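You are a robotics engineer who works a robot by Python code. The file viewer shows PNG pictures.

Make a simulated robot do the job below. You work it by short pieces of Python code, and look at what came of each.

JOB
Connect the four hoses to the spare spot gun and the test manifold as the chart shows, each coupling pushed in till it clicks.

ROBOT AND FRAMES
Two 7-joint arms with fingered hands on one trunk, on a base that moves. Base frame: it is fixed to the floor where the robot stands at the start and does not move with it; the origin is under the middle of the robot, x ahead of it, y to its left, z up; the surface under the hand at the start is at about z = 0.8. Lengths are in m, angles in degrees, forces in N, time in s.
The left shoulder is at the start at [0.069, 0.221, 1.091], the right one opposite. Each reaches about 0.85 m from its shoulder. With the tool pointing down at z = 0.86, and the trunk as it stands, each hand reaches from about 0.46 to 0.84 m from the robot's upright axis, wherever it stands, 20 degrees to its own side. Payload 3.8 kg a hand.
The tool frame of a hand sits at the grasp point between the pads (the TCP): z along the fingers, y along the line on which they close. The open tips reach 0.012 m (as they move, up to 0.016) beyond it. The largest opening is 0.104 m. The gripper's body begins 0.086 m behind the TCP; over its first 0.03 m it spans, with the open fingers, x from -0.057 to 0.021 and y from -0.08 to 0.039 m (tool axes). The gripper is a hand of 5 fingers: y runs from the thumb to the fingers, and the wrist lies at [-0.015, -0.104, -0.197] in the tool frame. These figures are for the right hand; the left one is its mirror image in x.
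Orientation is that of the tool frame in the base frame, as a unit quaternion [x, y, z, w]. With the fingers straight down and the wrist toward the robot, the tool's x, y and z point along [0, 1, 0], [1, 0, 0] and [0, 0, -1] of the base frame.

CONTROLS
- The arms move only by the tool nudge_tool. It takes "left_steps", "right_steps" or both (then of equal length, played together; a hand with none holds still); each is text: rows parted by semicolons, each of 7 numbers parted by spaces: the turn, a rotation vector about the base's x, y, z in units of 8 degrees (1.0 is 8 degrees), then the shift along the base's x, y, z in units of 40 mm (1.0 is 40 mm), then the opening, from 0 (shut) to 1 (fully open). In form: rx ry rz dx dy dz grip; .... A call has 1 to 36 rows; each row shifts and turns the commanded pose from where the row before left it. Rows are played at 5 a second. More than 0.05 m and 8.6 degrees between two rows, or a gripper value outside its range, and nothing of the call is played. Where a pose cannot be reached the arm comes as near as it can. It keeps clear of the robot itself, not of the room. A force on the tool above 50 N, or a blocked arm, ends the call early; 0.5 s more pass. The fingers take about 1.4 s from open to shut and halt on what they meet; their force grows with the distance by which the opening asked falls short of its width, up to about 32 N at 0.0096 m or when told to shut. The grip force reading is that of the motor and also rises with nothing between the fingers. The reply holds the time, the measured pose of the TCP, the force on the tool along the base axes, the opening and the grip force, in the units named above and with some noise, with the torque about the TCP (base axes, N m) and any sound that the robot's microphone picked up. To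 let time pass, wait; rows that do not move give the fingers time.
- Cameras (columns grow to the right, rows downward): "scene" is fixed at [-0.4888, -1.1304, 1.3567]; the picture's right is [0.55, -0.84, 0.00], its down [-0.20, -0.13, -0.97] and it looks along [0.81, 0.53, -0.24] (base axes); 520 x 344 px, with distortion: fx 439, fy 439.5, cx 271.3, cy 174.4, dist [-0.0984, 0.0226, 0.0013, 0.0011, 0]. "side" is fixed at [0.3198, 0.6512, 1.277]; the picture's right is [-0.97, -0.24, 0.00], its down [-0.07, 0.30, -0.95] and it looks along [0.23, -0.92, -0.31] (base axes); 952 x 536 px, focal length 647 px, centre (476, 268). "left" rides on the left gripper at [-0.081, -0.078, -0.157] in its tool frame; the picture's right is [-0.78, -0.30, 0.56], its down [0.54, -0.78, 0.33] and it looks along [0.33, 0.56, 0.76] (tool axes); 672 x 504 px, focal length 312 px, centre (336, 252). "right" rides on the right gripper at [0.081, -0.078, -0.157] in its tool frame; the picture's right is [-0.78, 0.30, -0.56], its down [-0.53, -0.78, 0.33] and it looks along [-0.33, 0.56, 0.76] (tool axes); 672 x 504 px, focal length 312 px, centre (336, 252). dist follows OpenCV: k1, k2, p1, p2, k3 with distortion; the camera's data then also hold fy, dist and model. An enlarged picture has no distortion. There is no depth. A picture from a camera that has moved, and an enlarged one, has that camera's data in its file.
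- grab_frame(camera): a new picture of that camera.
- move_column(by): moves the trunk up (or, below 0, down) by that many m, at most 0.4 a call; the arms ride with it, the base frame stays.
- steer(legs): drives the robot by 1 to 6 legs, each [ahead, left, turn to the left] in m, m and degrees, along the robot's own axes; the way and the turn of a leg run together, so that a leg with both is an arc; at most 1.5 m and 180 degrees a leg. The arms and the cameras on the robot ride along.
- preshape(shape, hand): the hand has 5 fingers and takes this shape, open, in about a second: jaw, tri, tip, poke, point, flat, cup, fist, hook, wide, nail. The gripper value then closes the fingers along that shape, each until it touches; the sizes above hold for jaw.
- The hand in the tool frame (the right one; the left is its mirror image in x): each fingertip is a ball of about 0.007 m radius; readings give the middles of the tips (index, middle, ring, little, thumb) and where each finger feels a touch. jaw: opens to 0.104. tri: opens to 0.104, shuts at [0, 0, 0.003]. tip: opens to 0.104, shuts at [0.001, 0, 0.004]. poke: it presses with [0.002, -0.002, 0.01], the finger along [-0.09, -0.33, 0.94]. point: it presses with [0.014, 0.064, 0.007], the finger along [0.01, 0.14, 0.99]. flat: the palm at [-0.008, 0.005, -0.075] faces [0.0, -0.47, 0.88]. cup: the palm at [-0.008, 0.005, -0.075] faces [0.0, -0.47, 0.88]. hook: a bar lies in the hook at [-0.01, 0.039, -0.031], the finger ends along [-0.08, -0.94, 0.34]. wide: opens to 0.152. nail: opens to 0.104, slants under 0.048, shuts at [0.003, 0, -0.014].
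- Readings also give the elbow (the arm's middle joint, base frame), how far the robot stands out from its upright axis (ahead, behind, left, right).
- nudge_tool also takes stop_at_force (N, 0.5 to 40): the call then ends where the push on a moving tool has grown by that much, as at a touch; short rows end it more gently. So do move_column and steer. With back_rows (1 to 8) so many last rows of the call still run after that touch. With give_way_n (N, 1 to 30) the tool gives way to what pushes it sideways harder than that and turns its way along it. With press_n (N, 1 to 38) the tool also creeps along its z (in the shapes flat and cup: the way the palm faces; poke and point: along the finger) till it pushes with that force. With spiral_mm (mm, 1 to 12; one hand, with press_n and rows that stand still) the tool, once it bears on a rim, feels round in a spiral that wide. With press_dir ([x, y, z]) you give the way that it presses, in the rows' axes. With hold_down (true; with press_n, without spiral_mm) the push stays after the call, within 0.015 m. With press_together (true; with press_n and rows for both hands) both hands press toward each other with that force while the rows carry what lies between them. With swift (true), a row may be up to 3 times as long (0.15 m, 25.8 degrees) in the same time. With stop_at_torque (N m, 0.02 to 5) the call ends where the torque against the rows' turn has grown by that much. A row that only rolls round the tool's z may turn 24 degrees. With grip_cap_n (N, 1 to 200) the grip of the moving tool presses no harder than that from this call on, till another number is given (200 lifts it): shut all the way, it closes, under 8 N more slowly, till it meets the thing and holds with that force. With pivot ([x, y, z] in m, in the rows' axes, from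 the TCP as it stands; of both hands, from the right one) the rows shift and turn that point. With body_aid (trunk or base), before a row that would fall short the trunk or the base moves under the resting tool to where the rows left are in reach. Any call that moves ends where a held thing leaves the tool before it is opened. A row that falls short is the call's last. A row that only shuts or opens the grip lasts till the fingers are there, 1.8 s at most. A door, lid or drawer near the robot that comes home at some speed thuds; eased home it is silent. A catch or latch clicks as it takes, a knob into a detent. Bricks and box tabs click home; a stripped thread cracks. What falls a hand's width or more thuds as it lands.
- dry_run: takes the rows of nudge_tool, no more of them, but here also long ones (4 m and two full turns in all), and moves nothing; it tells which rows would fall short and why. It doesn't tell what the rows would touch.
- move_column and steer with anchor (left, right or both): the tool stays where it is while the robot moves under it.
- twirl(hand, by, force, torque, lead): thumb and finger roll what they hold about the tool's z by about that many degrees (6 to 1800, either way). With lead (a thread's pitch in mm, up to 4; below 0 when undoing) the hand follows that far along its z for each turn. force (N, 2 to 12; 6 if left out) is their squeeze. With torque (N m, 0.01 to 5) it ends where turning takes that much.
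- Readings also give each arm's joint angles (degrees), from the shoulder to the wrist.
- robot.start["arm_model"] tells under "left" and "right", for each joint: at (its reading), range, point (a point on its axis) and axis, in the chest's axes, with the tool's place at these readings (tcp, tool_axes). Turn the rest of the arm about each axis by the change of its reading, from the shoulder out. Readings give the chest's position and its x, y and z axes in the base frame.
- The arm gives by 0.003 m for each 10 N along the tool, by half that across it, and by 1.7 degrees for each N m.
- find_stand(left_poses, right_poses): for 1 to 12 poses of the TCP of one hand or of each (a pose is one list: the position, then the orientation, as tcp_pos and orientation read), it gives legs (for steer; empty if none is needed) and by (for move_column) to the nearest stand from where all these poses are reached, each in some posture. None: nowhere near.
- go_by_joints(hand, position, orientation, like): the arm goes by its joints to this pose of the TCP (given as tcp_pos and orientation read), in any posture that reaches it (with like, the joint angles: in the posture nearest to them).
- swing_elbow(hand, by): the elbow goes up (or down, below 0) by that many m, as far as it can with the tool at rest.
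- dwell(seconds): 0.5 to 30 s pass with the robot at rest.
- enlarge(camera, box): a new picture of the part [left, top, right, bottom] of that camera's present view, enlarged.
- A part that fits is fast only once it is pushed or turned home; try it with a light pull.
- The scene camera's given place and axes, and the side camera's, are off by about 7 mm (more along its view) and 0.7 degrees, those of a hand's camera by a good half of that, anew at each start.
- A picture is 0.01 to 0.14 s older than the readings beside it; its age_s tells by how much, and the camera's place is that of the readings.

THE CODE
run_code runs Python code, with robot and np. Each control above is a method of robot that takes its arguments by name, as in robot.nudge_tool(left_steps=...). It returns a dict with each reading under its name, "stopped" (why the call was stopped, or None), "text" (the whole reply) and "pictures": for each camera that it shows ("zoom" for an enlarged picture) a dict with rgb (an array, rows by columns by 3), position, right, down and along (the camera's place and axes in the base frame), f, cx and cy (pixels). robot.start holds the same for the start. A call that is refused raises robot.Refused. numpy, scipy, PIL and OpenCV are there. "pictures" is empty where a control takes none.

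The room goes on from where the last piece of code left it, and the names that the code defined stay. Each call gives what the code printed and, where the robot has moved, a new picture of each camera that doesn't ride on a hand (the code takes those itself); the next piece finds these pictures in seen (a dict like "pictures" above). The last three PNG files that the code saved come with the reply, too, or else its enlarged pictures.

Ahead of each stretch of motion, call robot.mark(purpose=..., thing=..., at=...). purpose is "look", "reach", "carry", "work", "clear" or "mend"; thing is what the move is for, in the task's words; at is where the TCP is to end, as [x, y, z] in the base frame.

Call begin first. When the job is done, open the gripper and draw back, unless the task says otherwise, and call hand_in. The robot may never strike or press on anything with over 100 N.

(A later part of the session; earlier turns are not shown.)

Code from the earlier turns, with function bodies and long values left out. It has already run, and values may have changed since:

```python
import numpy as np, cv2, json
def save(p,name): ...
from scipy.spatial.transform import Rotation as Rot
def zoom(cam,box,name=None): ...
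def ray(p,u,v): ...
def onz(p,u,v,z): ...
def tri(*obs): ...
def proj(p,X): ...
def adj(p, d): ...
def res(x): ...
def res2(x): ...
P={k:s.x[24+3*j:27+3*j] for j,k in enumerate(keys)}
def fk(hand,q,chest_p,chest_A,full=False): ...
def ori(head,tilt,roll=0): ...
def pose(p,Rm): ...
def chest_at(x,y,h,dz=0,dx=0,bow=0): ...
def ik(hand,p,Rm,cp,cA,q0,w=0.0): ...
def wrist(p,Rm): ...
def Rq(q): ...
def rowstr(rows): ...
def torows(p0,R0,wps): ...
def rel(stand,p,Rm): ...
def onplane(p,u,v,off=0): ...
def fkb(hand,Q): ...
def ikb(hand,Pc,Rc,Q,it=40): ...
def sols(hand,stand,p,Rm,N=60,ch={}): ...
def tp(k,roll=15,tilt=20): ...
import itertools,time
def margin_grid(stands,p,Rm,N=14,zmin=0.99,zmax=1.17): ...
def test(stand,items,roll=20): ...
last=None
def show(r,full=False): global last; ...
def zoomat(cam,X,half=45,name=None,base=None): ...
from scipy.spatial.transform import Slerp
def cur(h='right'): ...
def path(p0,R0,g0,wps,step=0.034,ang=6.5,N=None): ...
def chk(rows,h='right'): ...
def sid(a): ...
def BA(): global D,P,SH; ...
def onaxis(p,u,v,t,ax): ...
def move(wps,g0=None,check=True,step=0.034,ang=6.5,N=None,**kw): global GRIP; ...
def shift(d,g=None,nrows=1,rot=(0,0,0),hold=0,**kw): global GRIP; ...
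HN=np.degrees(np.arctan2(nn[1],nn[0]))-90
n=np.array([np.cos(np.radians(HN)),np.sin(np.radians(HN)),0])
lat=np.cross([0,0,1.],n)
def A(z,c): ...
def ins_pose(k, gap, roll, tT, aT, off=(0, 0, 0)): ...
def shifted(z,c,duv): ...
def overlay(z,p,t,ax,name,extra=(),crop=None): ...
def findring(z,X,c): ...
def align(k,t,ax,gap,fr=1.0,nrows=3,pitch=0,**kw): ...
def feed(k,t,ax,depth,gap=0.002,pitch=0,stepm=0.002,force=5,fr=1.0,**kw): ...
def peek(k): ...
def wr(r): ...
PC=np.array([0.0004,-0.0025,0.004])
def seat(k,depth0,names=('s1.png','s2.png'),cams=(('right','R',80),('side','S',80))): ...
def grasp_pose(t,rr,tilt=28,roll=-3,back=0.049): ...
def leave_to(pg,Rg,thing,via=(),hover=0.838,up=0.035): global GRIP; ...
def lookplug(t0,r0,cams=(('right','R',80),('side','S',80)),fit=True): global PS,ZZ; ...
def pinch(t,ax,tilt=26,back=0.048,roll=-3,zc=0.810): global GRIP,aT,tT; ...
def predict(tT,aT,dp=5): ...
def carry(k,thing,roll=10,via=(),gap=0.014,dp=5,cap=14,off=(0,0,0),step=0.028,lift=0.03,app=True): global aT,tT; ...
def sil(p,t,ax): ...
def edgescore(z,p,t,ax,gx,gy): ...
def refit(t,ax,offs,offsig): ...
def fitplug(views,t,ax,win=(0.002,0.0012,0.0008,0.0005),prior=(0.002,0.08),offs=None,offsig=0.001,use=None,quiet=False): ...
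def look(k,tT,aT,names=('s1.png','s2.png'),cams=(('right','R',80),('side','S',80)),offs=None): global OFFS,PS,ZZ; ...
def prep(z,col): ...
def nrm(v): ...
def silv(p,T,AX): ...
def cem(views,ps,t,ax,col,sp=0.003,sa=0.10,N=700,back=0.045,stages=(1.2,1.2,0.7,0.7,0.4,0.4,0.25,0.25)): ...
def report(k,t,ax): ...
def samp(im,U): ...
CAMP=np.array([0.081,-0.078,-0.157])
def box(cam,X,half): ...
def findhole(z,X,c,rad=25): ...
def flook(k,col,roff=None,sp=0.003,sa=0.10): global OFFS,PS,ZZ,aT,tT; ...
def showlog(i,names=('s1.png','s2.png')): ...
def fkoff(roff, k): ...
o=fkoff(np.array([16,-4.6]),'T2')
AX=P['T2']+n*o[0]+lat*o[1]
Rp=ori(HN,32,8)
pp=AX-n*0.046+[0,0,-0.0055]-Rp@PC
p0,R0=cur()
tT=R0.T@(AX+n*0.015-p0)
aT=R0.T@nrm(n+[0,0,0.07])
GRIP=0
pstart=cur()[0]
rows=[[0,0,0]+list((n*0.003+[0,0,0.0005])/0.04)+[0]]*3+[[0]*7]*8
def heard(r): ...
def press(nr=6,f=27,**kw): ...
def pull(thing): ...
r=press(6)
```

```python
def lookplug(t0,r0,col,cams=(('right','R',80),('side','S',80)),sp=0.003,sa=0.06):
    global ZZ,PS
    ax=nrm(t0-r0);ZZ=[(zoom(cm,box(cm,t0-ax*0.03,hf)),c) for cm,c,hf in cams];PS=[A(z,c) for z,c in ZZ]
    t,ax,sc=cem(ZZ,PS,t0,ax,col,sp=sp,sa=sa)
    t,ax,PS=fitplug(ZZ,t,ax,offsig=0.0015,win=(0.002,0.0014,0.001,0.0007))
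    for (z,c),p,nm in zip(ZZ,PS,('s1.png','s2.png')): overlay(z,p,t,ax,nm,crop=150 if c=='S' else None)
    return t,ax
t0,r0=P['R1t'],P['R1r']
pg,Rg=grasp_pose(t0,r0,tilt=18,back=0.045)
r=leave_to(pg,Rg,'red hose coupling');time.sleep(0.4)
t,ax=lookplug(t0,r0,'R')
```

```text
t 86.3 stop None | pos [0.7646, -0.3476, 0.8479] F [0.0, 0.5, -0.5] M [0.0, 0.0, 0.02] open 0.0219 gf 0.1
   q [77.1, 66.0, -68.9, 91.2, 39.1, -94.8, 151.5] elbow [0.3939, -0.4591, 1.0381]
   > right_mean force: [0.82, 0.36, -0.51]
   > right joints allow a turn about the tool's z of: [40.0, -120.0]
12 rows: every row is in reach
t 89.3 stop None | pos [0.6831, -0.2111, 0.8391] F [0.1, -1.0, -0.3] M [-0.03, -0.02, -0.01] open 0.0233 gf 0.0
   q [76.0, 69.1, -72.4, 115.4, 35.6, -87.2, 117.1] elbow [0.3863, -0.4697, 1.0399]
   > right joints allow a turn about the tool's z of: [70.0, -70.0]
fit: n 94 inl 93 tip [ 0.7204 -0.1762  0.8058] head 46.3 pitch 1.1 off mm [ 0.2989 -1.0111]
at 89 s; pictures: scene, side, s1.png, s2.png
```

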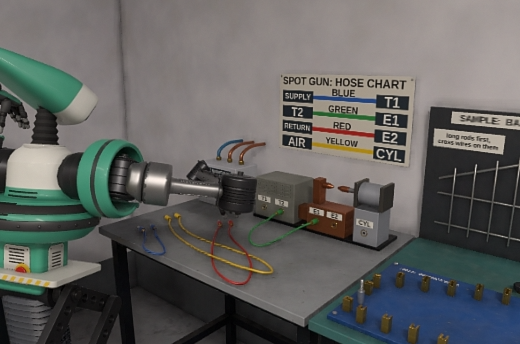

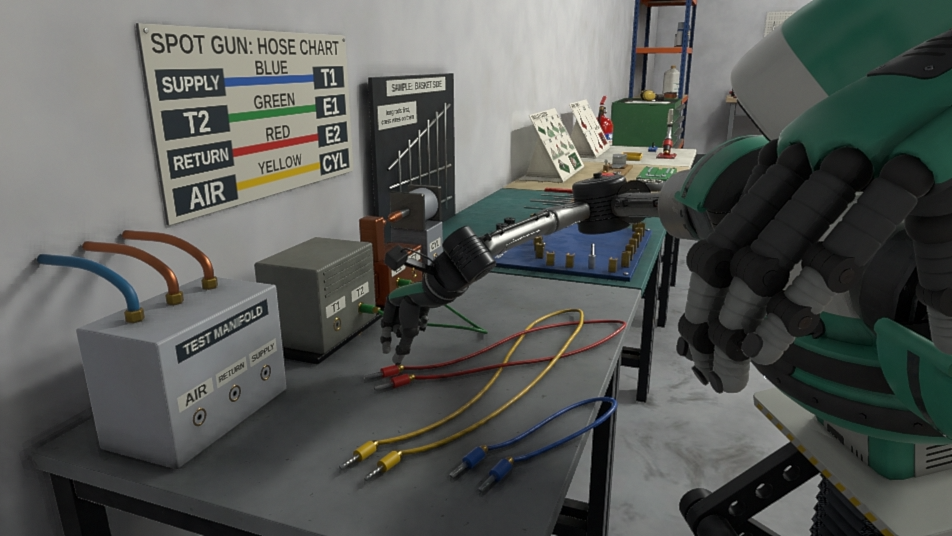

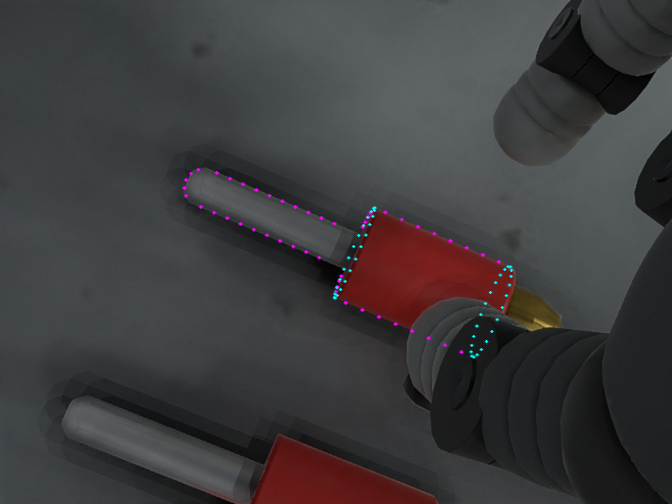

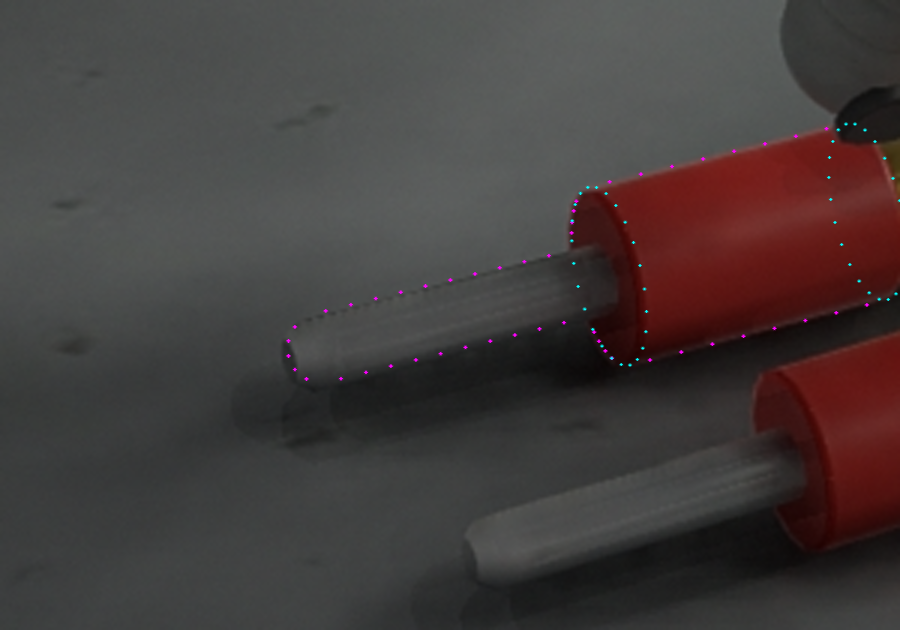

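```python
def pinch(t,ax,tilt=17,back=0.045,roll=-1,zc=0.8095,dn=0.0024,cap=11):
    global GRIP,tT,aT
    cam=PS[0]['position'];c=t-ax*back;c2=cam+(c-cam)*(zc-cam[2])/(c[2]-cam[2]);t=t+(c2-c)
    pg,Rg=grasp_pose(t,t-ax*0.065,tilt=tilt,back=back,roll=roll);print('grasp',pg)
    p0,R0=cur()
    rows=torows(p0,R0,[(pg*[1,1,0]+[0,0,z],Rg,0.24) for z in (p0[2]-0.004,0.828,0.823,0.819,0.817,0.815,0.813,0.811,0.809,0.807,0.807)])
    r=robot.nudge_tool(right_steps=rowstr(rows),stop_at_force=4);show(r)
    if not r['stopped'] or cur()[0][2]>0.8165: print('unexpected touch height');return None
    rows=[[0,0,0,0,0,-dn/0.04,0.24],[0]*6+[0],[0]*6+[0]]
    r=robot.nudge_tool(right_steps=rowstr(rows),grip_cap_n=cap);GRIP=0;show(r);print(r['right_fingertips'][0],r['right_fingertips'][4])
    p0,R0=cur();tT=R0.T@(t-p0);aT=R0.T@ax;print('tip heights',[(p0+R0@np.array(r['right_fingertips'][i]))[2] for i in (0,4)]);return r
r=pinch(t,ax)
p0,R0=cur()
t,ax=lookplug(p0+R0@tT,p0+R0@(tT-aT*0.065),'R');print(R0.T@(t-p0),R0.T@ax,tT,aT)
```

```text
grasp [ 0.6882 -0.2083  0.8132]
t 92.0 stop stopped in row 10 (right hand): the force on the tool changed by as much as was asked; the commanded pose now lies on the row's line, as far along as the tool got | pos [0.6901, -0.2082, 0.8121] F [0.1, -0.2, 1.5] M [0.01, 0.03, 0.02] open 0.0239 gf 0.0
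   q [73.7, 67.3, -72.8, 111.7, 35.3, -83.8, 116.9] elbow [0.3918, -0.4659, 1.0289]
   > right_touch: [-, -, -, -, [-0.0049, -0.0219, 0.0113]]
   > right joints allow a turn about the tool's z of: [80.0, -70.0]
   > stopped in row 10 (right hand): the force on the tool changed by as much as was asked; the commanded pose now lies on the row's line, as far along as the tool got
t 93.5 stop None | pos [0.6889, -0.2079, 0.8129] F [-2.1, 1.3, 5.4] M [0.11, 0.1, 0.03] open 0.0084 gf 11.1
   q [73.5, 67.4, -72.7, 111.9, 35.3, -83.7, 117.1] elbow [0.3881, -0.465, 1.0307]
   > right_mean force: [-1.94, 1.27, 6.74]
   > right_touch: [[0.002, 0.0033, 0.0048], -, -, -, [-0.001, -0.0147, 0.0069]]
   > right joints allow a turn about the tool's z of: [80.0, -70.0]
[0.0019, 0.0087, 0.004] [0.0015, -0.0165, 0.0027]
tip heights [np.float64(0.8097749832846113), np.float64(0.8105399307398246)]
fit: n 83 inl 82 tip [ 0.7175 -0.1718  0.8056] head 50.0 pitch 0.8 off mm [ 0.6673 -0.9393]
[ 0.0416 -0.0045  0.0206] [ 0.9566 -0.0658  0.2839] [ 0.0425 -0.0012  0.016 ] [ 0.9595 -0.001   0.2816]
at 93 s; pictures: scene, side, s1.png, s2.png
```

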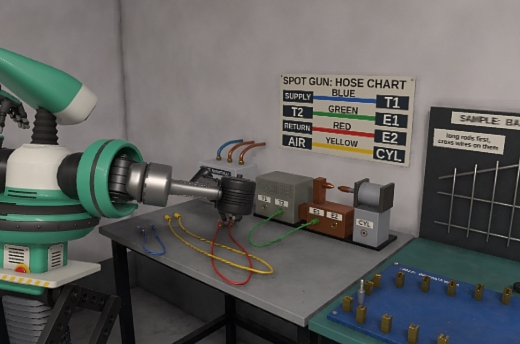

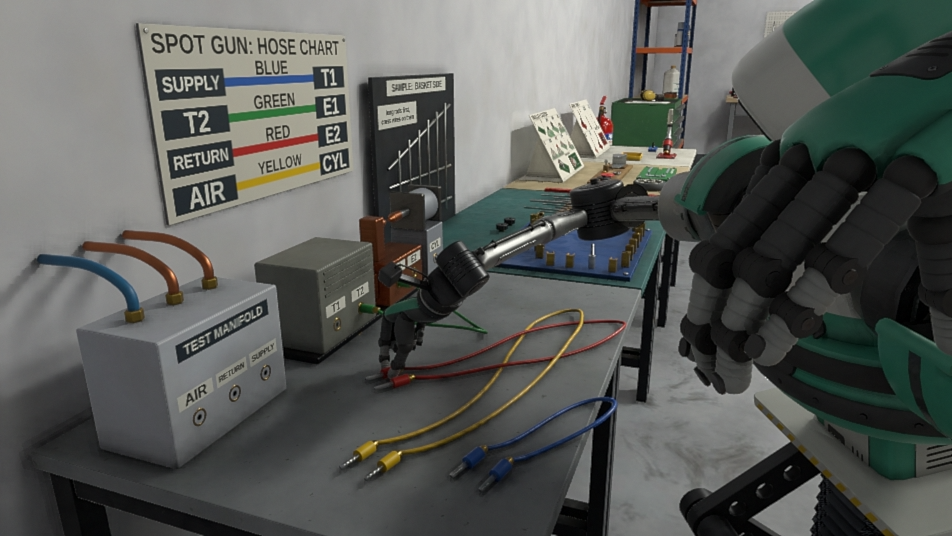

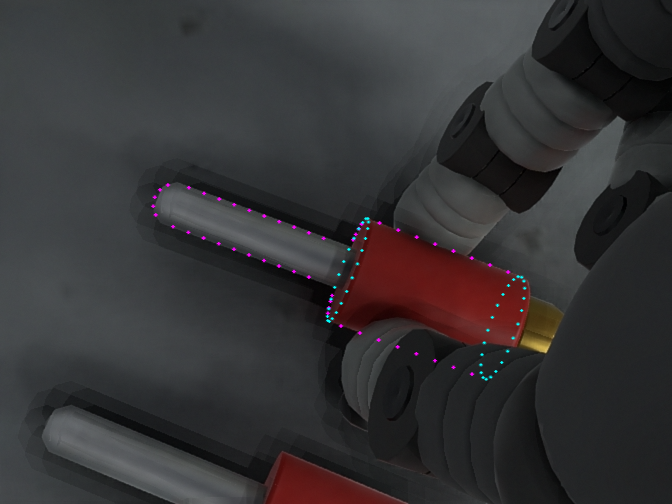

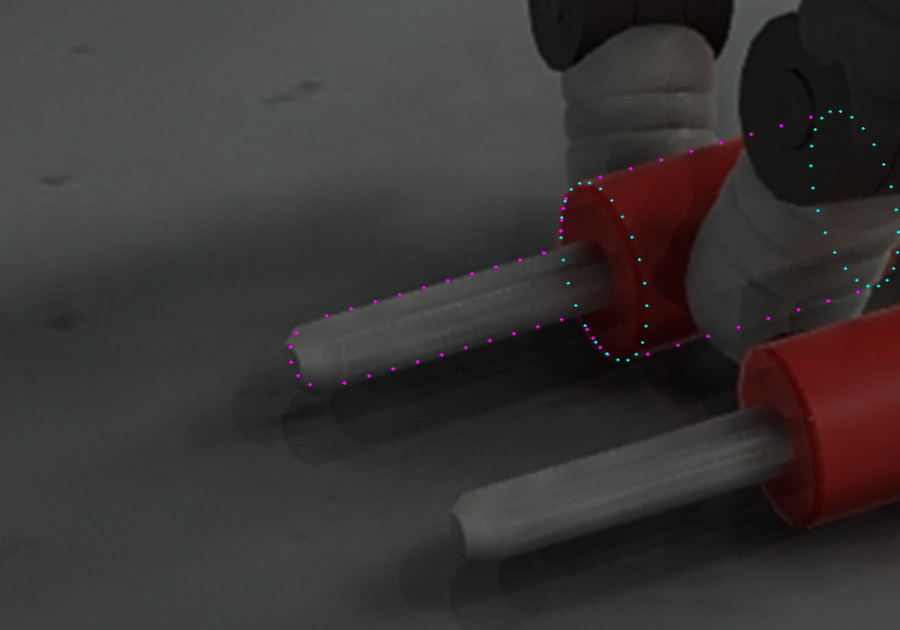

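```python
import re
def touch(r):
    m=re.search(r'right_touch: (.*)',r['text'])
    if not m: return [None]*5
    return eval(m.group(1).replace('[-,','[None,').replace(' -,',' None,').replace(' -]',' None]'))
def lift(thing,k,h=0.022,cap=11):
    robot.mark(purpose='carry',thing=thing+' to '+k,at=list(map(float,P[k]-n*0.06)))
    r=robot.nudge_tool(right_steps=rowstr([[0,0,0,0,0,z/0.04,0] for z in (0.005,0.008,h-0.013)]),grip_cap_n=cap);show(r)
    tc=touch(r);f=r['right_fingertips'];print(f[0],f[4])
    if tc[0] is None or tc[4] is None or r['stopped']: return False
    q=(tc[0][2]-f[0][2]+tc[4][2]-f[4][2])/2;print('contact below tip centres by %.1f mm'%(q*1e3));return q<0.002
def carry(k,roll=10,via=(),gap=0.016,dp=1,step=0.034,app=True,ang=6.5):
    global tT,aT
    tT,aT=predict(tT,aT,dp)
    pi_,Ri=ins_pose(k,gap,roll,tT,aT,off=-lat*0.003)
    p0,R0=cur();sl=Slerp([0,1],Rot.from_matrix([R0,Ri]))
    w=[(np.array(v[:3]),sl(v[3]).as_matrix(),0) for v in via]+([(pi_-n*0.025+[0,0,0.010],Ri,0)] if app else [])+[(pi_,Ri,0)]
    rows=path(p0,R0,0,w,step=step,ang=ang)+[[0]*7]
    if not chk(rows): raise RuntimeError('reach')
    r=robot.nudge_tool(right_steps=rowstr(rows));show(r);print(r['right_fingertips'][0],r['right_fingertips'][4]);return r
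def start_in(k,col,thing,cap=12,depth=0.016,force=7):
    global pstart,ROFF
    t,ax,sc=flook(k,col,sa=0.12);ROFF=OFFS[0]
    if sc<18 or np.abs(ROFF).max()>35: print('poor fit');return False
    r=align(k,t,ax,0.005,nrows=max(3,int(np.degrees(np.arccos(ax@n))/4)+1),pitch=-0.5,hold=1,grip_cap_n=cap)
    if r['stopped']: return False
    p0,R0=cur();vis=((P[k]-(p0+R0@CAMP))@n)>0.012
    t,ax,sc=flook(k,col,sp=0.002,sa=0.06,roff=None if vis else ROFF);ROFF=OFFS[0]
    d=t-P[k]
    if not(sc>18 and np.hypot(d@lat,d[2])<0.0045 and ax@n>np.cos(np.radians(7))): print('not lined up');return False
    pstart=cur()[0];robot.mark(purpose='work',thing='push '+thing+' into '+k,at=list(map(float,pstart+n*0.036)))
    r=feed(k,t,ax,depth,gap=0.002,force=force,pitch=-0.3,stepm=0.003);wr(r);print('expected depth %.1f mm'%(((cur()[0]-pstart)@n+d@n)*1e3));return True
tT=R0.T@(t-p0)+[0,0.002,-0.003];aT=R0.T@ax
if lift('red hose coupling','E2'):
    r=carry('E2',via=[(0.68,-0.25,0.88,0.2),(0.672,-0.43,0.895,0.7)])
    if not r['stopped']:
        ok=start_in('E2','R','red hose coupling');showlog(-1,('s3.png','s4.png'))
a,b=peek('E2')
```

```text
t 94.5 stop None | pos [0.69, -0.209, 0.8317] F [-0.1, 0.6, -0.6] M [0.0, 0.01, -0.03] open 0.0065 gf 5.0
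   q [74.8, 67.9, -71.2, 112.8, 37.0, -85.8, 115.5] elbow [0.3872, -0.4648, 1.0333]
   > right_touch: [[0.0007, 0.0048, 0.0052], -, -, -, [0.0001, -0.01, 0.005]]
   > right joints allow a turn about the tool's z of: [80.0, -70.0]
[0.0005, 0.0111, 0.0044] [0.0002, -0.0161, 0.0038]
contact below tip centres by 1.0 mm
15 rows: every row is in reach
t 98.1 stop None | pos [0.7129, -0.5639, 0.8568] F [0.1, 0.1, 0.0] M [-0.01, -0.02, -0.01] open 0.0057 gf 5.1
   q [71.1, 83.5, -59.9, 75.1, 56.9, -86.9, 118.1] elbow [0.3362, -0.5176, 1.0716]
   > right_touch: [[0.0008, 0.0064, 0.0054], -, -, -, [0.0016, -0.0101, 0.0048]]
   > right joints allow a turn about the tool's z of: [50.0, -80.0]
[0.001, 0.0102, 0.005] [0.0002, -0.0161, 0.0038]
  ring len px 152.2 (model 158.5) wid 19.2 (14.8)
  roff [ 15.5324 -14.4608] score 31.0 E2: gap 16.4 left -1.6 up 4.3 mm; yaw -6.7 pitch 4.6
shift [11.9363 -5.1333 -0.2282] rot [0.6064 5.0516 6.7048]
t 99.3 stop None | pos [0.7266, -0.5673, 0.8539] F [-1.2, 1.0, 0.2] M [-0.01, 0.01, 0.01] open 0.008 gf 5.0
   q [77.5, 78.8, -64.0, 66.1, 56.8, -87.0, 105.1] elbow [0.3542, -0.5026, 1.067]
   > right_touch: [[0.0012, 0.0051, 0.0042], -, -, -, [0.0016, -0.0108, 0.0047]]
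   > right joints allow a turn about the tool's z of: [30.0, -80.0]
  roff [ 15.5324 -14.4608] score 32.1 E2: gap 4.2 left 1.2 up 1.1 mm; yaw -0.3 pitch 2.0
shift [ 2.2927 -1.6988  0.7248] rot [0.2544 2.3343 0.258 ]
t 102.4 stop stopped in row 11 (right hand): the force on the tool changed by as much as was asked; the commanded pose now lies on the row's line, as far along as the tool got | pos [0.7442, -0.5717, 0.8549] F [-3.7, 2.0, -0.6] M [0.02, 0.0, 0.05] open 0.007 gf 12.1
   q [81.2, 71.6, -63.2, 54.5, 53.1, -88.6, 98.3] elbow [0.3811, -0.4786, 1.0608]
   > right_mean force: [-6.8, 2.12, -0.59]
   > right_touch: [[0.0008, 0.0053, 0.0052], -, -, -, [-0.0004, -0.0105, 0.0042]]
   > right joints allow a turn about the tool's z of: [20.0, -130.0]
   > stopped in row 11 (right hand): the force on the tool changed by as much as was asked; the commanded pose now lies on the row's line, as far along as the tool got
   F n/lat/z [-7.   1.4 -0.6] M n/lat/z [0.02 0.   0.05] adv 0.0180 [0.001, 0.0095, 0.0041] [0.0, -0.0162, 0.0026]
expected depth 13.7 mm
at 102 s; pictures: scene, side, s4.png, s1.png, s2.png
```

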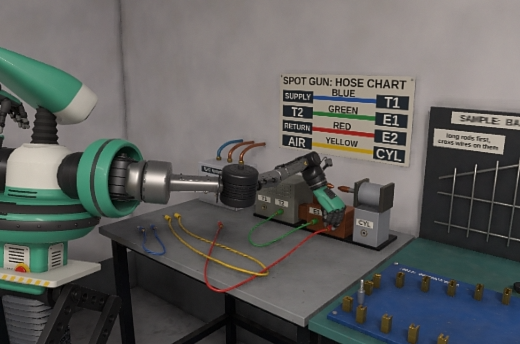

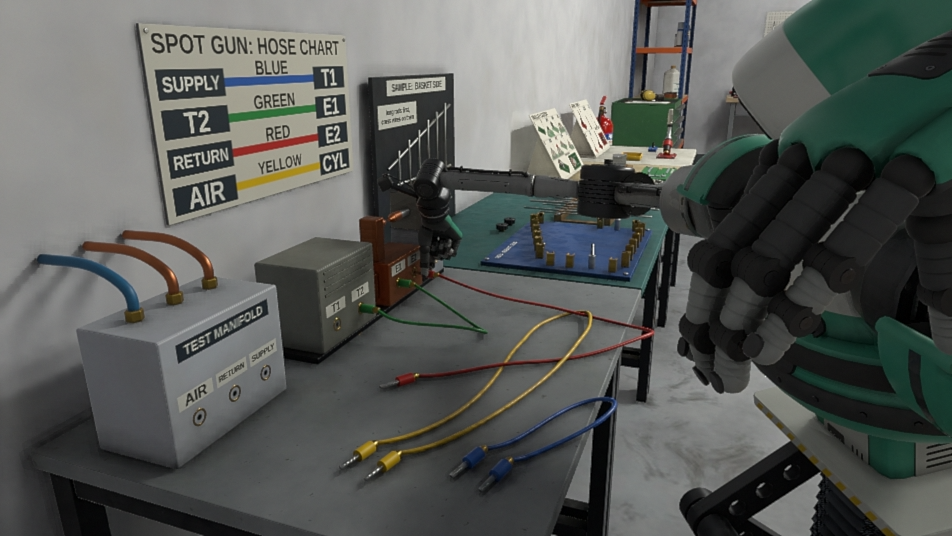

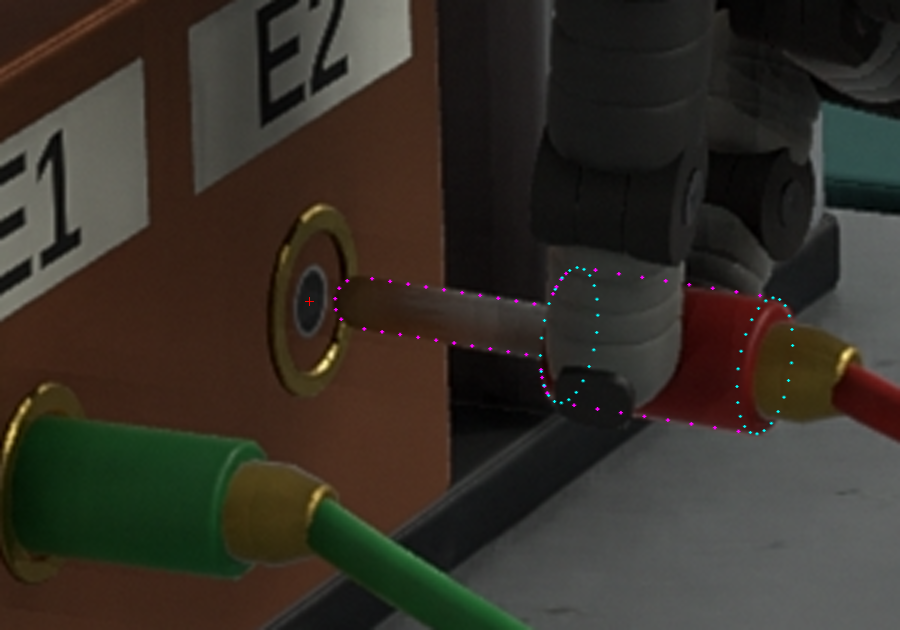

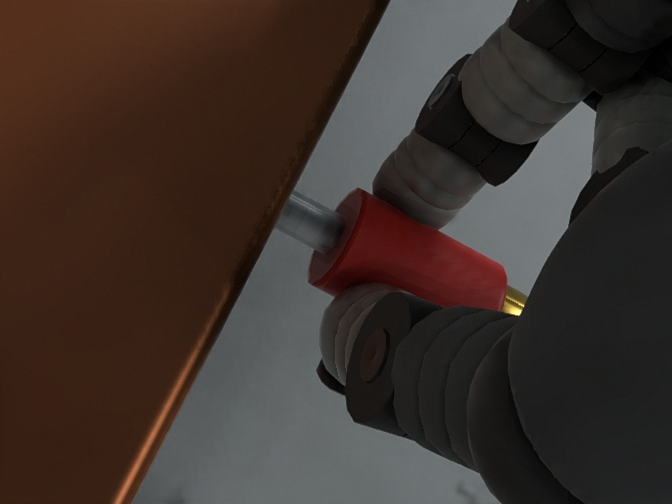

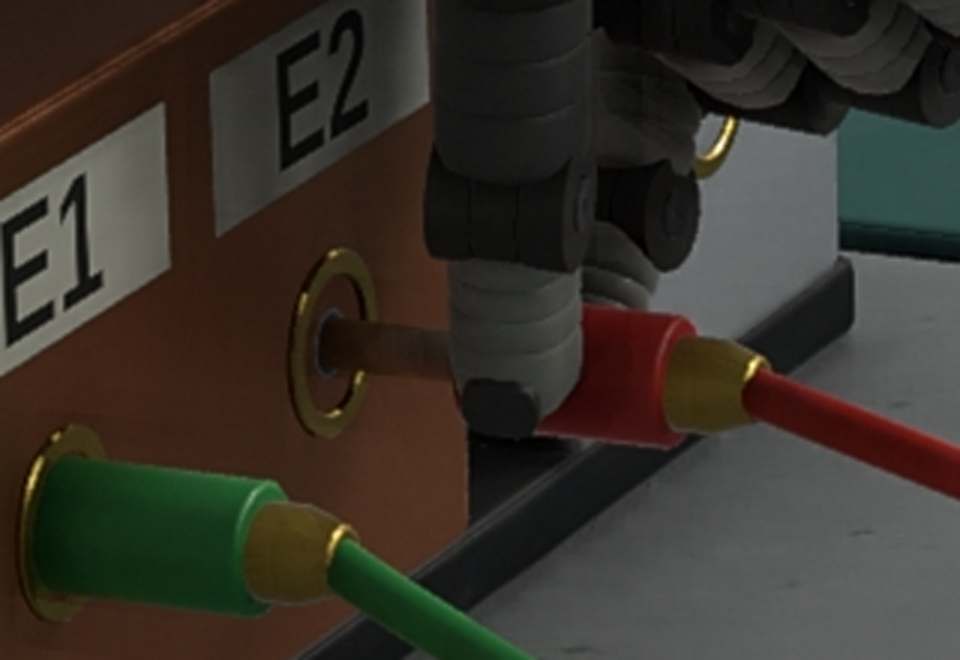

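```python
def regrip(k,thing,roll=8,tilt=32,low=0.0035,behind=0.0605):
    global GRIP,pstart
    p0,R0=cur();tc=touch(last);f=last['right_fingertips']
    m=(np.array(tc[0])+np.array(tc[4]))/2 if tc[0] is not None and tc[4] is not None else PC
    c=p0+R0@m;s_pin=(tT-m)@aT;print('pinch %.1f mm from the tip; axis z %.4f'%(s_pin*1e3,c[2]))
    Rp=ori(HN,tilt,roll);pp=c-n*(behind-s_pin)+[0,0,-low]-Rp@np.array([0.0004,-0.002,0.0035])
    robot.mark(purpose='work',thing='push '+thing+' home in '+k,at=list(map(float,pp+n*0.024)))
    r=robot.nudge_tool(right_steps=rowstr([[0]*6+[0.17]]));GRIP=0.17;show(r)
    p0,R0=cur();rows=path(p0,R0,0.17,[(pp,Rp,0.17)],step=0.008,ang=6.5)
    r=robot.nudge_tool(right_steps=rowstr(rows+[[0]*7]*2),grip_cap_n=12);GRIP=0;show(r);pstart=cur()[0];wr(r);return r
def push(k,thing,up=0.0008):
    rows=[[0,0,0]+list((n*0.003+[0,0,up/3])/0.04)+[0]]*3+[[0]*7]*9
    r=robot.nudge_tool(right_steps=rowstr(rows),press_n=27,press_dir=list(map(float,n)),hold_down=True,grip_cap_n=16);show(r);wr(r)
    for i in range(2):
        tc=touch(r)
        if heard(r) or r['stopped'] or tc[0] is None or (cur()[0]-pstart)@n>0.032: break
        r=press(5,hold_down=True)
    if heard(r): pull(thing+' in '+k);return True
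    return False
r=regrip('E2','red hose coupling')
a,b=peek('E2')
```

```text
pinch 43.2 mm from the tip; axis z 0.8508
t 103.9 stop None | pos [0.7446, -0.572, 0.8549] F [-0.2, 1.2, 0.2] M [-0.02, 0.02, 0.01] open 0.0166 gf 0.0
   q [81.2, 71.4, -63.1, 54.2, 53.0, -88.5, 98.3] elbow [0.3811, -0.4786, 1.0608]
   > right_mean force: [-1.09, 0.71, 0.11]
   > right_touch: [-, -, -, -, [0.0, -0.0127, 0.0047]]
   > right joints allow a turn about the tool's z of: [20.0, -130.0]
t 106.7 stop None | pos [0.726, -0.5689, 0.8488] F [-1.2, 0.3, -0.1] M [-0.01, 0.0, 0.03] open 0.0069 gf 12.0
   q [67.0, 92.4, -66.9, 87.9, 49.9, -69.0, 137.3] elbow [0.3017, -0.5326, 1.0892]
   > right_mean force: [-0.95, 0.78, 0.1]
   > right_touch: [[0.0004, 0.0052, 0.0037], -, -, -, [0.0006, -0.011, 0.0032]]
   > right joints allow a turn about the tool's z of: [100.0, -90.0]
   F n/lat/z [-1.   0.7  0.1] M n/lat/z [-0.01 -0.    0.03] adv 0.0000 [0.0016, 0.0088, 0.0037] [-0.0007, -0.0147, 0.0031]
at 107 s; pictures: scene, side, s1.png, s2.png
```

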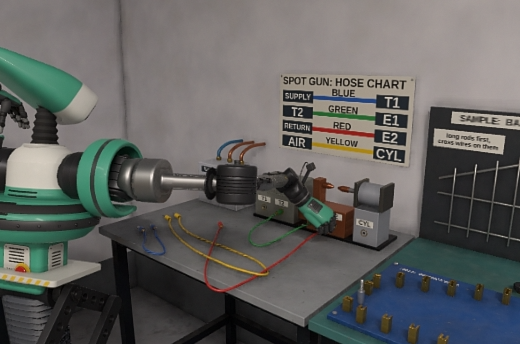

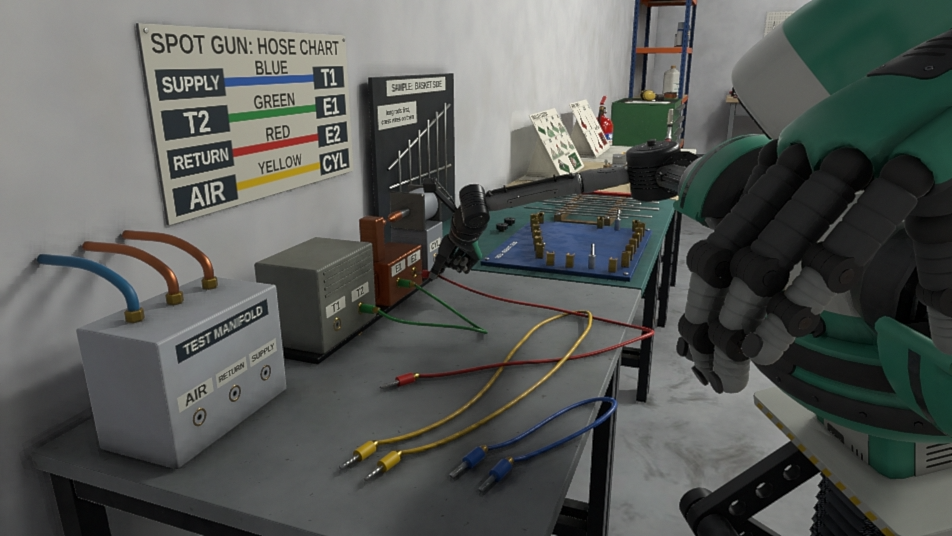

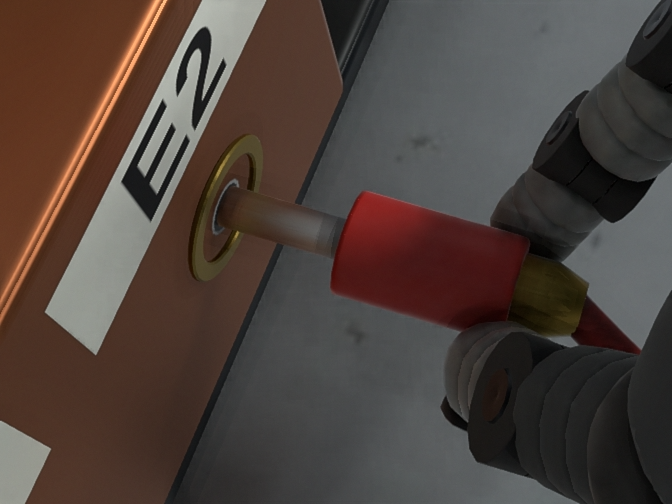

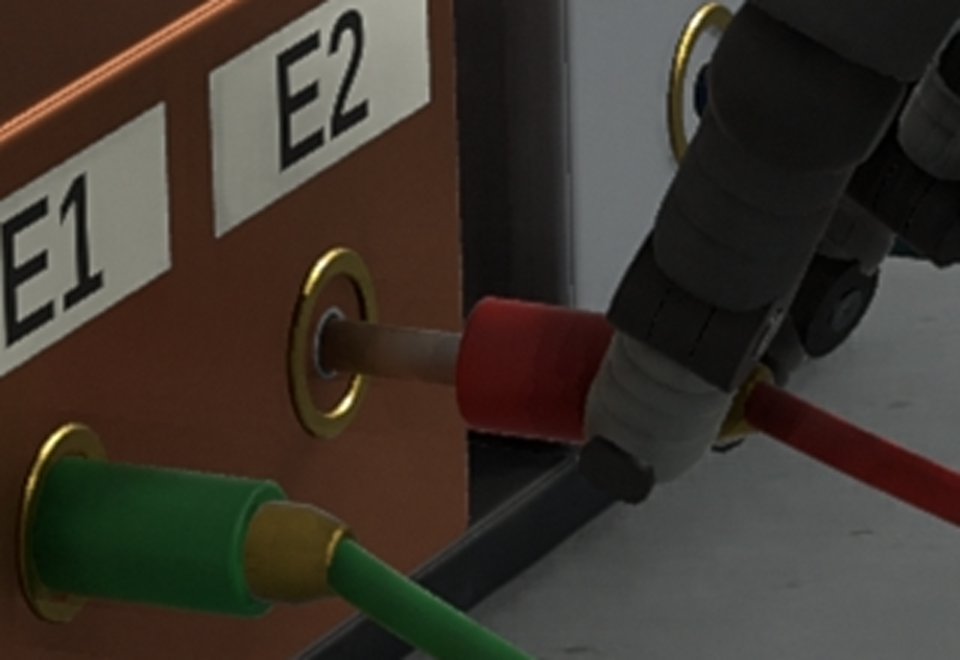

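```python
ok=push('E2','red hose coupling');print(ok)
a,b=peek('E2')
```

```text
t 109.6 stop None | pos [0.7499, -0.5713, 0.8492] F [-15.8, 6.6, 0.2] M [0.02, 0.02, 0.01] open 0.0077 gf 15.8
   q [68.2, 86.4, -65.0, 79.9, 48.8, -70.0, 132.7] elbow [0.3219, -0.5224, 1.0734]
   > right_mean force: [-14.5, 5.41, -0.15]
   > right_still pressing with: 27
   > right_touch: [[0.0015, 0.0043, 0.0032], -, -, -, [-0.001, -0.0109, 0.0017]]
   > right joints allow a turn about the tool's z of: [70.0, -80.0]
   F n/lat/z [-15.    3.8  -0.2] M n/lat/z [0.02 0.02 0.01] adv 0.0240 [0.0022, 0.0061, 0.0026] [-0.0024, -0.0142, 0.0023]
t 111.1 stop None | pos [0.7616, -0.5709, 0.8452] F [-10.5, 6.4, -2.0] M [-0.01, 0.02, -0.03] open 0.0079 gf 16.0
   q [68.7, 83.9, -64.5, 76.7, 48.2, -69.8, 131.4] elbow [0.3302, -0.5177, 1.0657]
   > right_mean force: [-13.27, 6.39, -1.71]
   > right_still pressing with: 27
   > right_touch: [[0.0006, 0.0043, 0.0015], -, -, -, [-0.0015, -0.0096, -0.0016]]
   > right joints allow a turn about the tool's z of: [60.0, -80.0]
   F n/lat/z [-13.9   4.9  -1.7] M n/lat/z [-0.01  0.02 -0.03] adv 0.0356 [0.0011, 0.0064, 0.0022] [-0.0028, -0.013, 0.0021]
False
at 111 s; pictures: scene, side, s1.png, s2.png
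```

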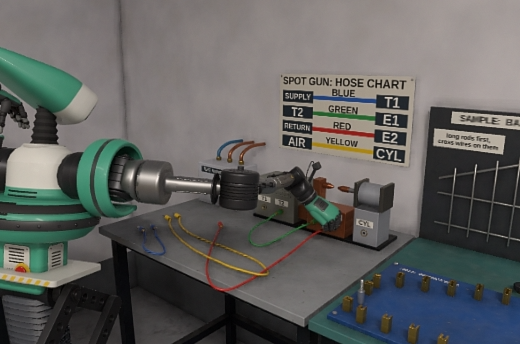

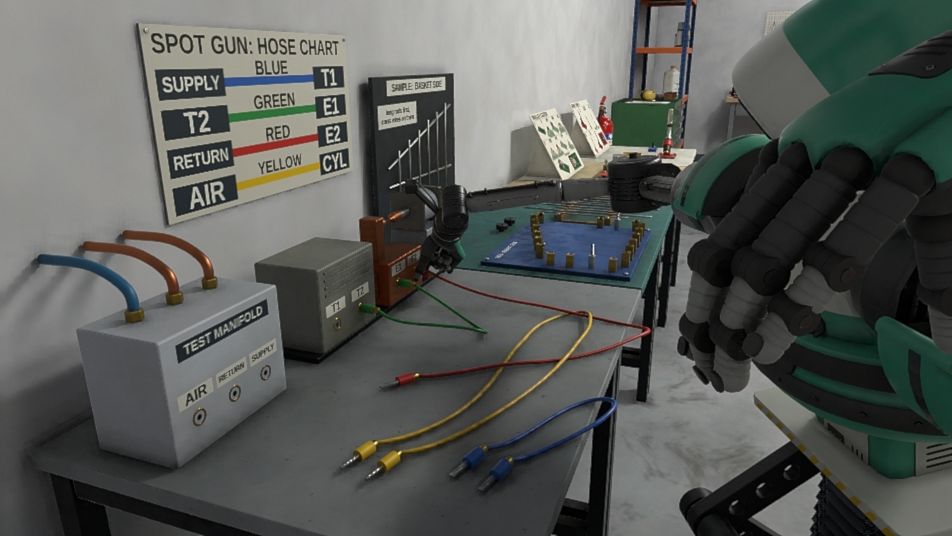

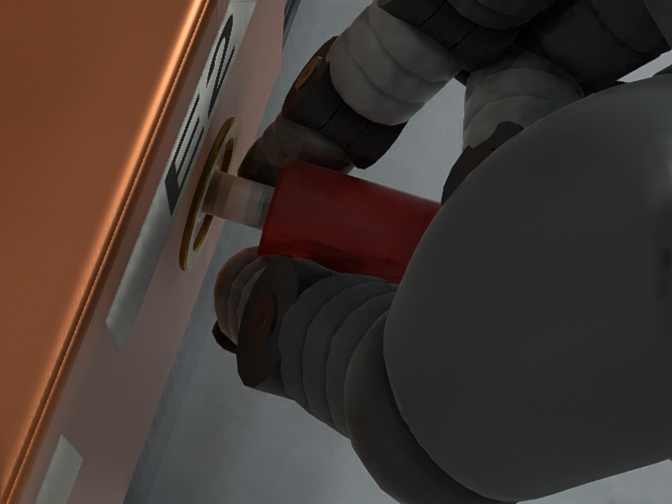

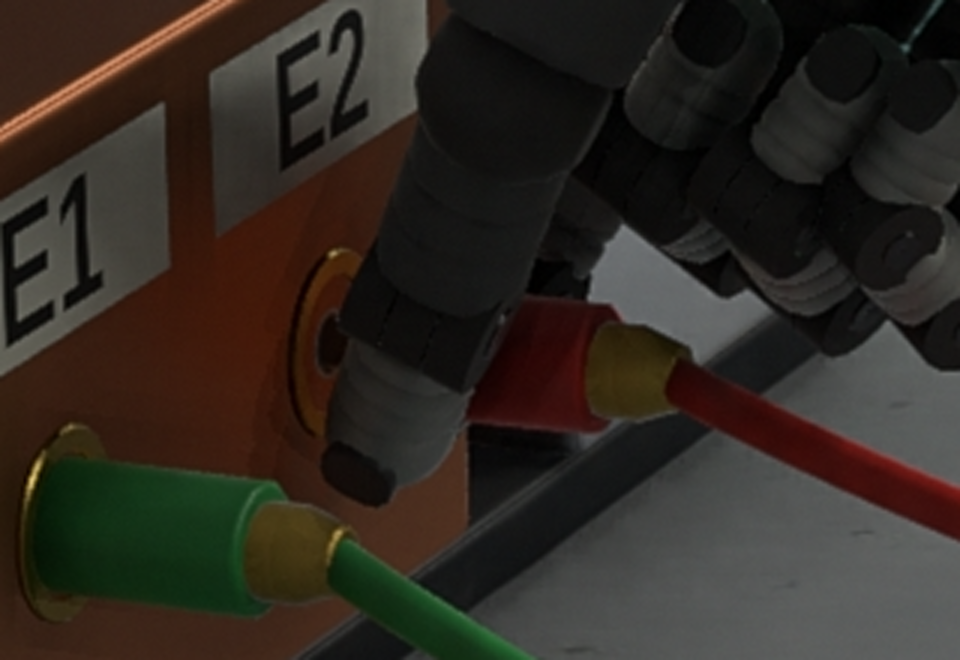

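```python
robot.mark(purpose='mend',thing='red hose coupling in E2',at=list(map(float,P['E2']-n*0.045)))
r=robot.nudge_tool(right_steps=rowstr([[0,0,0]+list(-n*0.004/0.04)+[0.2],[0]*6+[0.2]]));GRIP=0.2;show(r)
Rp=ori(HN,32,8);c=P['E2']+n*(-0.0015-0.0435)+lat*(-0.0018);c[2]=0.847;pp=c-Rp@np.array([0.0004,-0.0026,0.0035])
r=move([(pp,Rp,0.17)],step=0.012)
r=shift([0,0,0],g=0,grip_cap_n=12);pstart=cur()[0];wr(r)
a,b=peek('E2')
```

```text
t 111.9 stop None | pos [0.7621, -0.5741, 0.8507] F [1.1, 0.6, -0.2] M [-0.02, -0.02, 0.01] open 0.0164 gf 0.0
   q [68.7, 84.7, -64.2, 77.1, 48.6, -69.6, 131.2] elbow [0.3326, -0.5185, 1.069]
   > right_touch: [-, -, -, -, [-0.0024, -0.0119, 0.0008]]
   > right joints allow a turn about the tool's z of: [60.0, -80.0]
4 rows: every row is in reach
t 113.2 stop None | pos [0.7275, -0.5671, 0.8497] F [0.8, 0.0, -0.9] M [0.01, -0.06, 0.02] open 0.0164 gf 0.1
   q [65.9, 91.9, -65.7, 87.9, 49.4, -69.4, 137.5] elbow [0.3017, -0.5303, 1.0875]
   > right joints allow a turn about the tool's z of: [100.0, -80.0]
t 114.5 stop None | pos [0.7265, -0.5665, 0.8499] F [-2.1, 1.4, -0.3] M [0.01, 0.01, -0.03] open 0.0002 gf 10.6
   q [65.9, 91.9, -65.7, 88.0, 49.5, -69.4, 137.5] elbow [0.3017, -0.5303, 1.0875]
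   > right_mean force: [-0.76, 0.19, 0.26]
   > right_touch: [[0.0048, 0.0044, 0.0048], -, -, -, [0.0025, -0.0062, 0.0035]]
   > right joints allow a turn about the tool's z of: [100.0, -80.0]
   F n/lat/z [-0.8  0.1  0.3] M n/lat/z [ 0.01  0.01 -0.03] adv 0.0000 [0.0024, 0.0082, 0.0053] [0.0001, -0.0111, 0.0033]
at 115 s; pictures: scene, side, s1.png, s2.png
```

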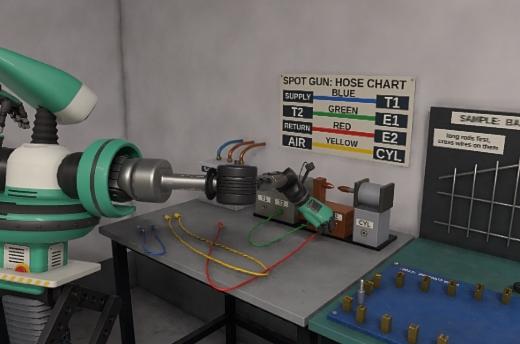

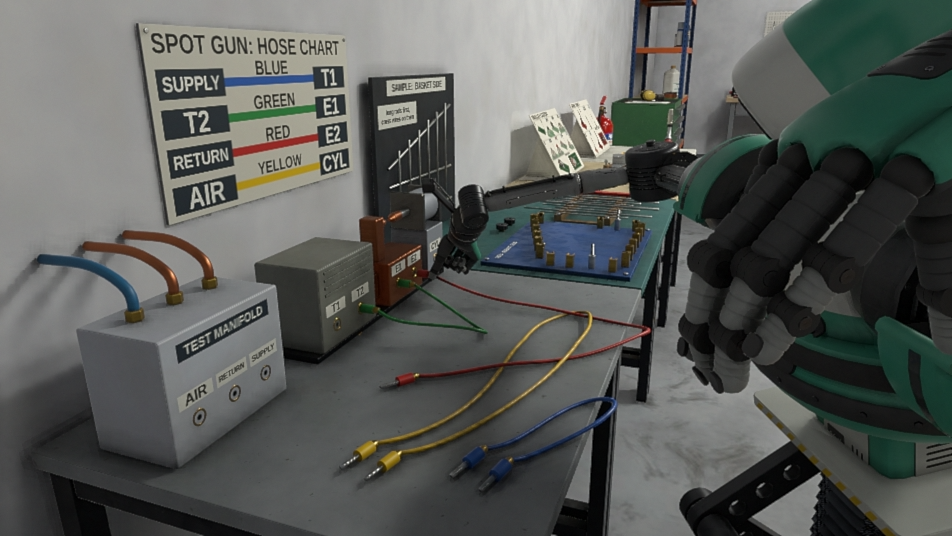

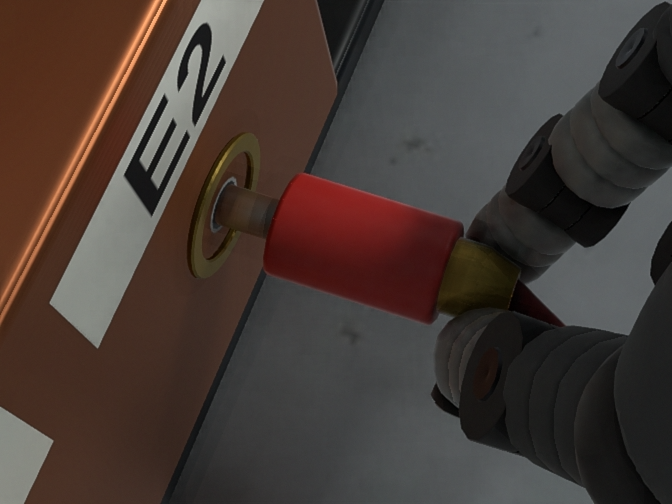

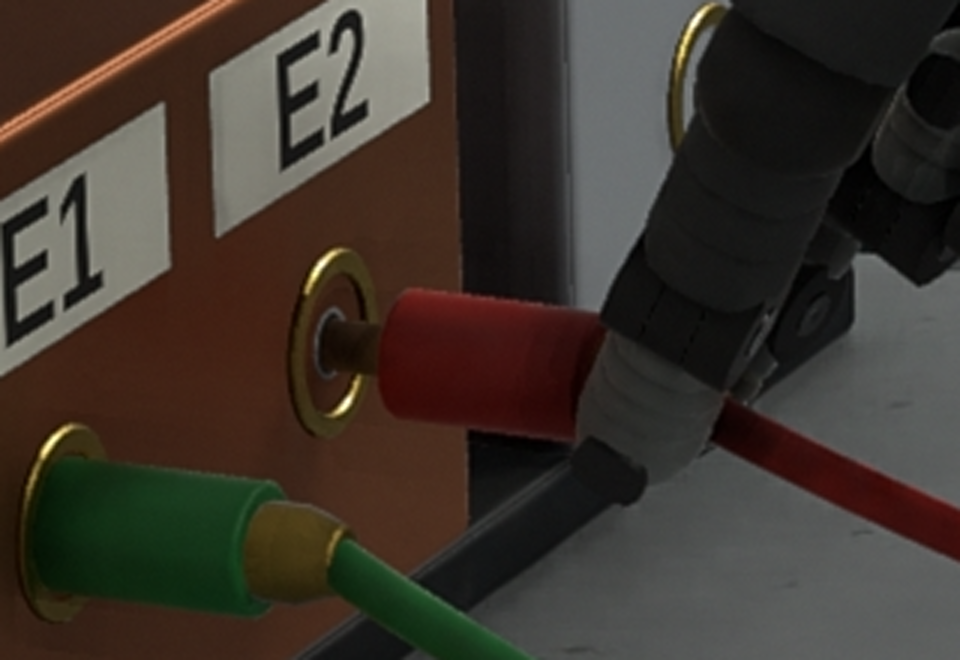

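```python
def push(k,thing,rem=0.019,up=0.0004,cap=19):
    m=max(1,int(rem/0.006));rows=[[0,0,0]+list((n*0.003+[0,0,up/m])/0.04)+[0]]*m+[[0]*7]*8
    r=robot.nudge_tool(right_steps=rowstr(rows),press_n=27,press_dir=list(map(float,n)),hold_down=True,grip_cap_n=cap);show(r);wr(r)
    for i in range(3):
        tc=touch(r)
        if heard(r) or r['stopped'] or tc[0] is None or (cur()[0]-pstart)@n>rem+0.013: break
        F=np.array(r['right_mean force']);corr=(lat*np.clip(F@lat,-4,4)+np.array([0,0,np.clip(F[2],-4,2)]))*0.00015
        r=robot.nudge_tool(right_steps=rowstr([[0,0,0]+list(corr/0.04)+[0]]+[[0]*7]*4),press_n=27,press_dir=list(map(float,n)),hold_down=True);show(r);wr(r)
    if heard(r): pull(thing+' in '+k);return True
    r=shift(-n*0.004);return False
robot.mark(purpose='work',thing='push red hose coupling home in E2',at=list(map(float,pstart+n*0.018)))
ok=push('E2','red hose coupling',rem=0.0105);print(ok)
a,b=peek('E2')
```

```text
t 116.6 stop None | pos [0.7397, -0.5673, 0.8503] F [-19.4, 5.7, 0.5] M [0.07, 0.11, -0.18] open 0.0002 gf 19.0
   q [66.6, 88.6, -64.6, 83.4, 49.1, -70.5, 134.9] elbow [0.316, -0.5263, 1.0787]
   > right_mean force: [-16.49, 3.44, 0.03]
   > right_still pressing with: 27
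   > right_touch: [[0.0024, 0.005, 0.0051], -, -, -, [-0.004, -0.0054, 0.0029]]
   > right joints allow a turn about the tool's z of: [80.0, -80.0]
   F n/lat/z [-16.8   1.6   0. ] M n/lat/z [ 0.06  0.12 -0.18] adv 0.0132 [0.0011, 0.0069, 0.0052] [-0.0056, -0.0099, 0.002]
t 118.0 stop None | pos [0.7439, -0.5685, 0.8501] F [-21.5, 4.8, 0.5] M [0.01, 0.14, -0.17] open 0.0002 gf 18.7
   q [66.9, 87.4, -64.2, 81.8, 48.7, -70.7, 134.0] elbow [0.3199, -0.5242, 1.0756]
   > right_mean force: [-19.62, 3.8, 0.1]
   > right_still pressing with: 27
   > right_touch: [[0.0017, 0.0055, 0.0051], -, -, -, [-0.004, -0.0057, 0.0013]]
   > right joints allow a turn about the tool's z of: [70.0, -80.0]
   > heard: snap
   F n/lat/z [-19.9   1.7   0.1] M n/lat/z [-0.01  0.14 -0.17] adv 0.0175 [0.0011, 0.0069, 0.0052] [-0.0074, -0.0097, 0.0017]
t 119.6 stop None | pos [0.7403, -0.5675, 0.8488] F [6.6, -1.5, -0.2] M [0.02, 0.05, -0.1] open 0.0002 gf 18.8
   q [65.9, 89.4, -64.4, 84.6, 48.9, -69.5, 135.9] elbow [0.3151, -0.524, 1.0799]
   > right_mean force: [8.31, -1.91, -0.6]
   > right_touch: [[0.0022, 0.0043, 0.0024], -, -, -, [-0.0021, -0.0045, 0.0027]]
   > right joints allow a turn about the tool's z of: [90.0, -80.0]
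   F n/lat/z [ 8.5 -1.  -0.6] M n/lat/z [ 0.01  0.05 -0.1 ] adv 0.0138 [0.0017, 0.0063, 0.0044] [-0.0033, -0.0101, 0.0032]
True
at 120 s; pictures: scene, side, s1.png, s2.png
```

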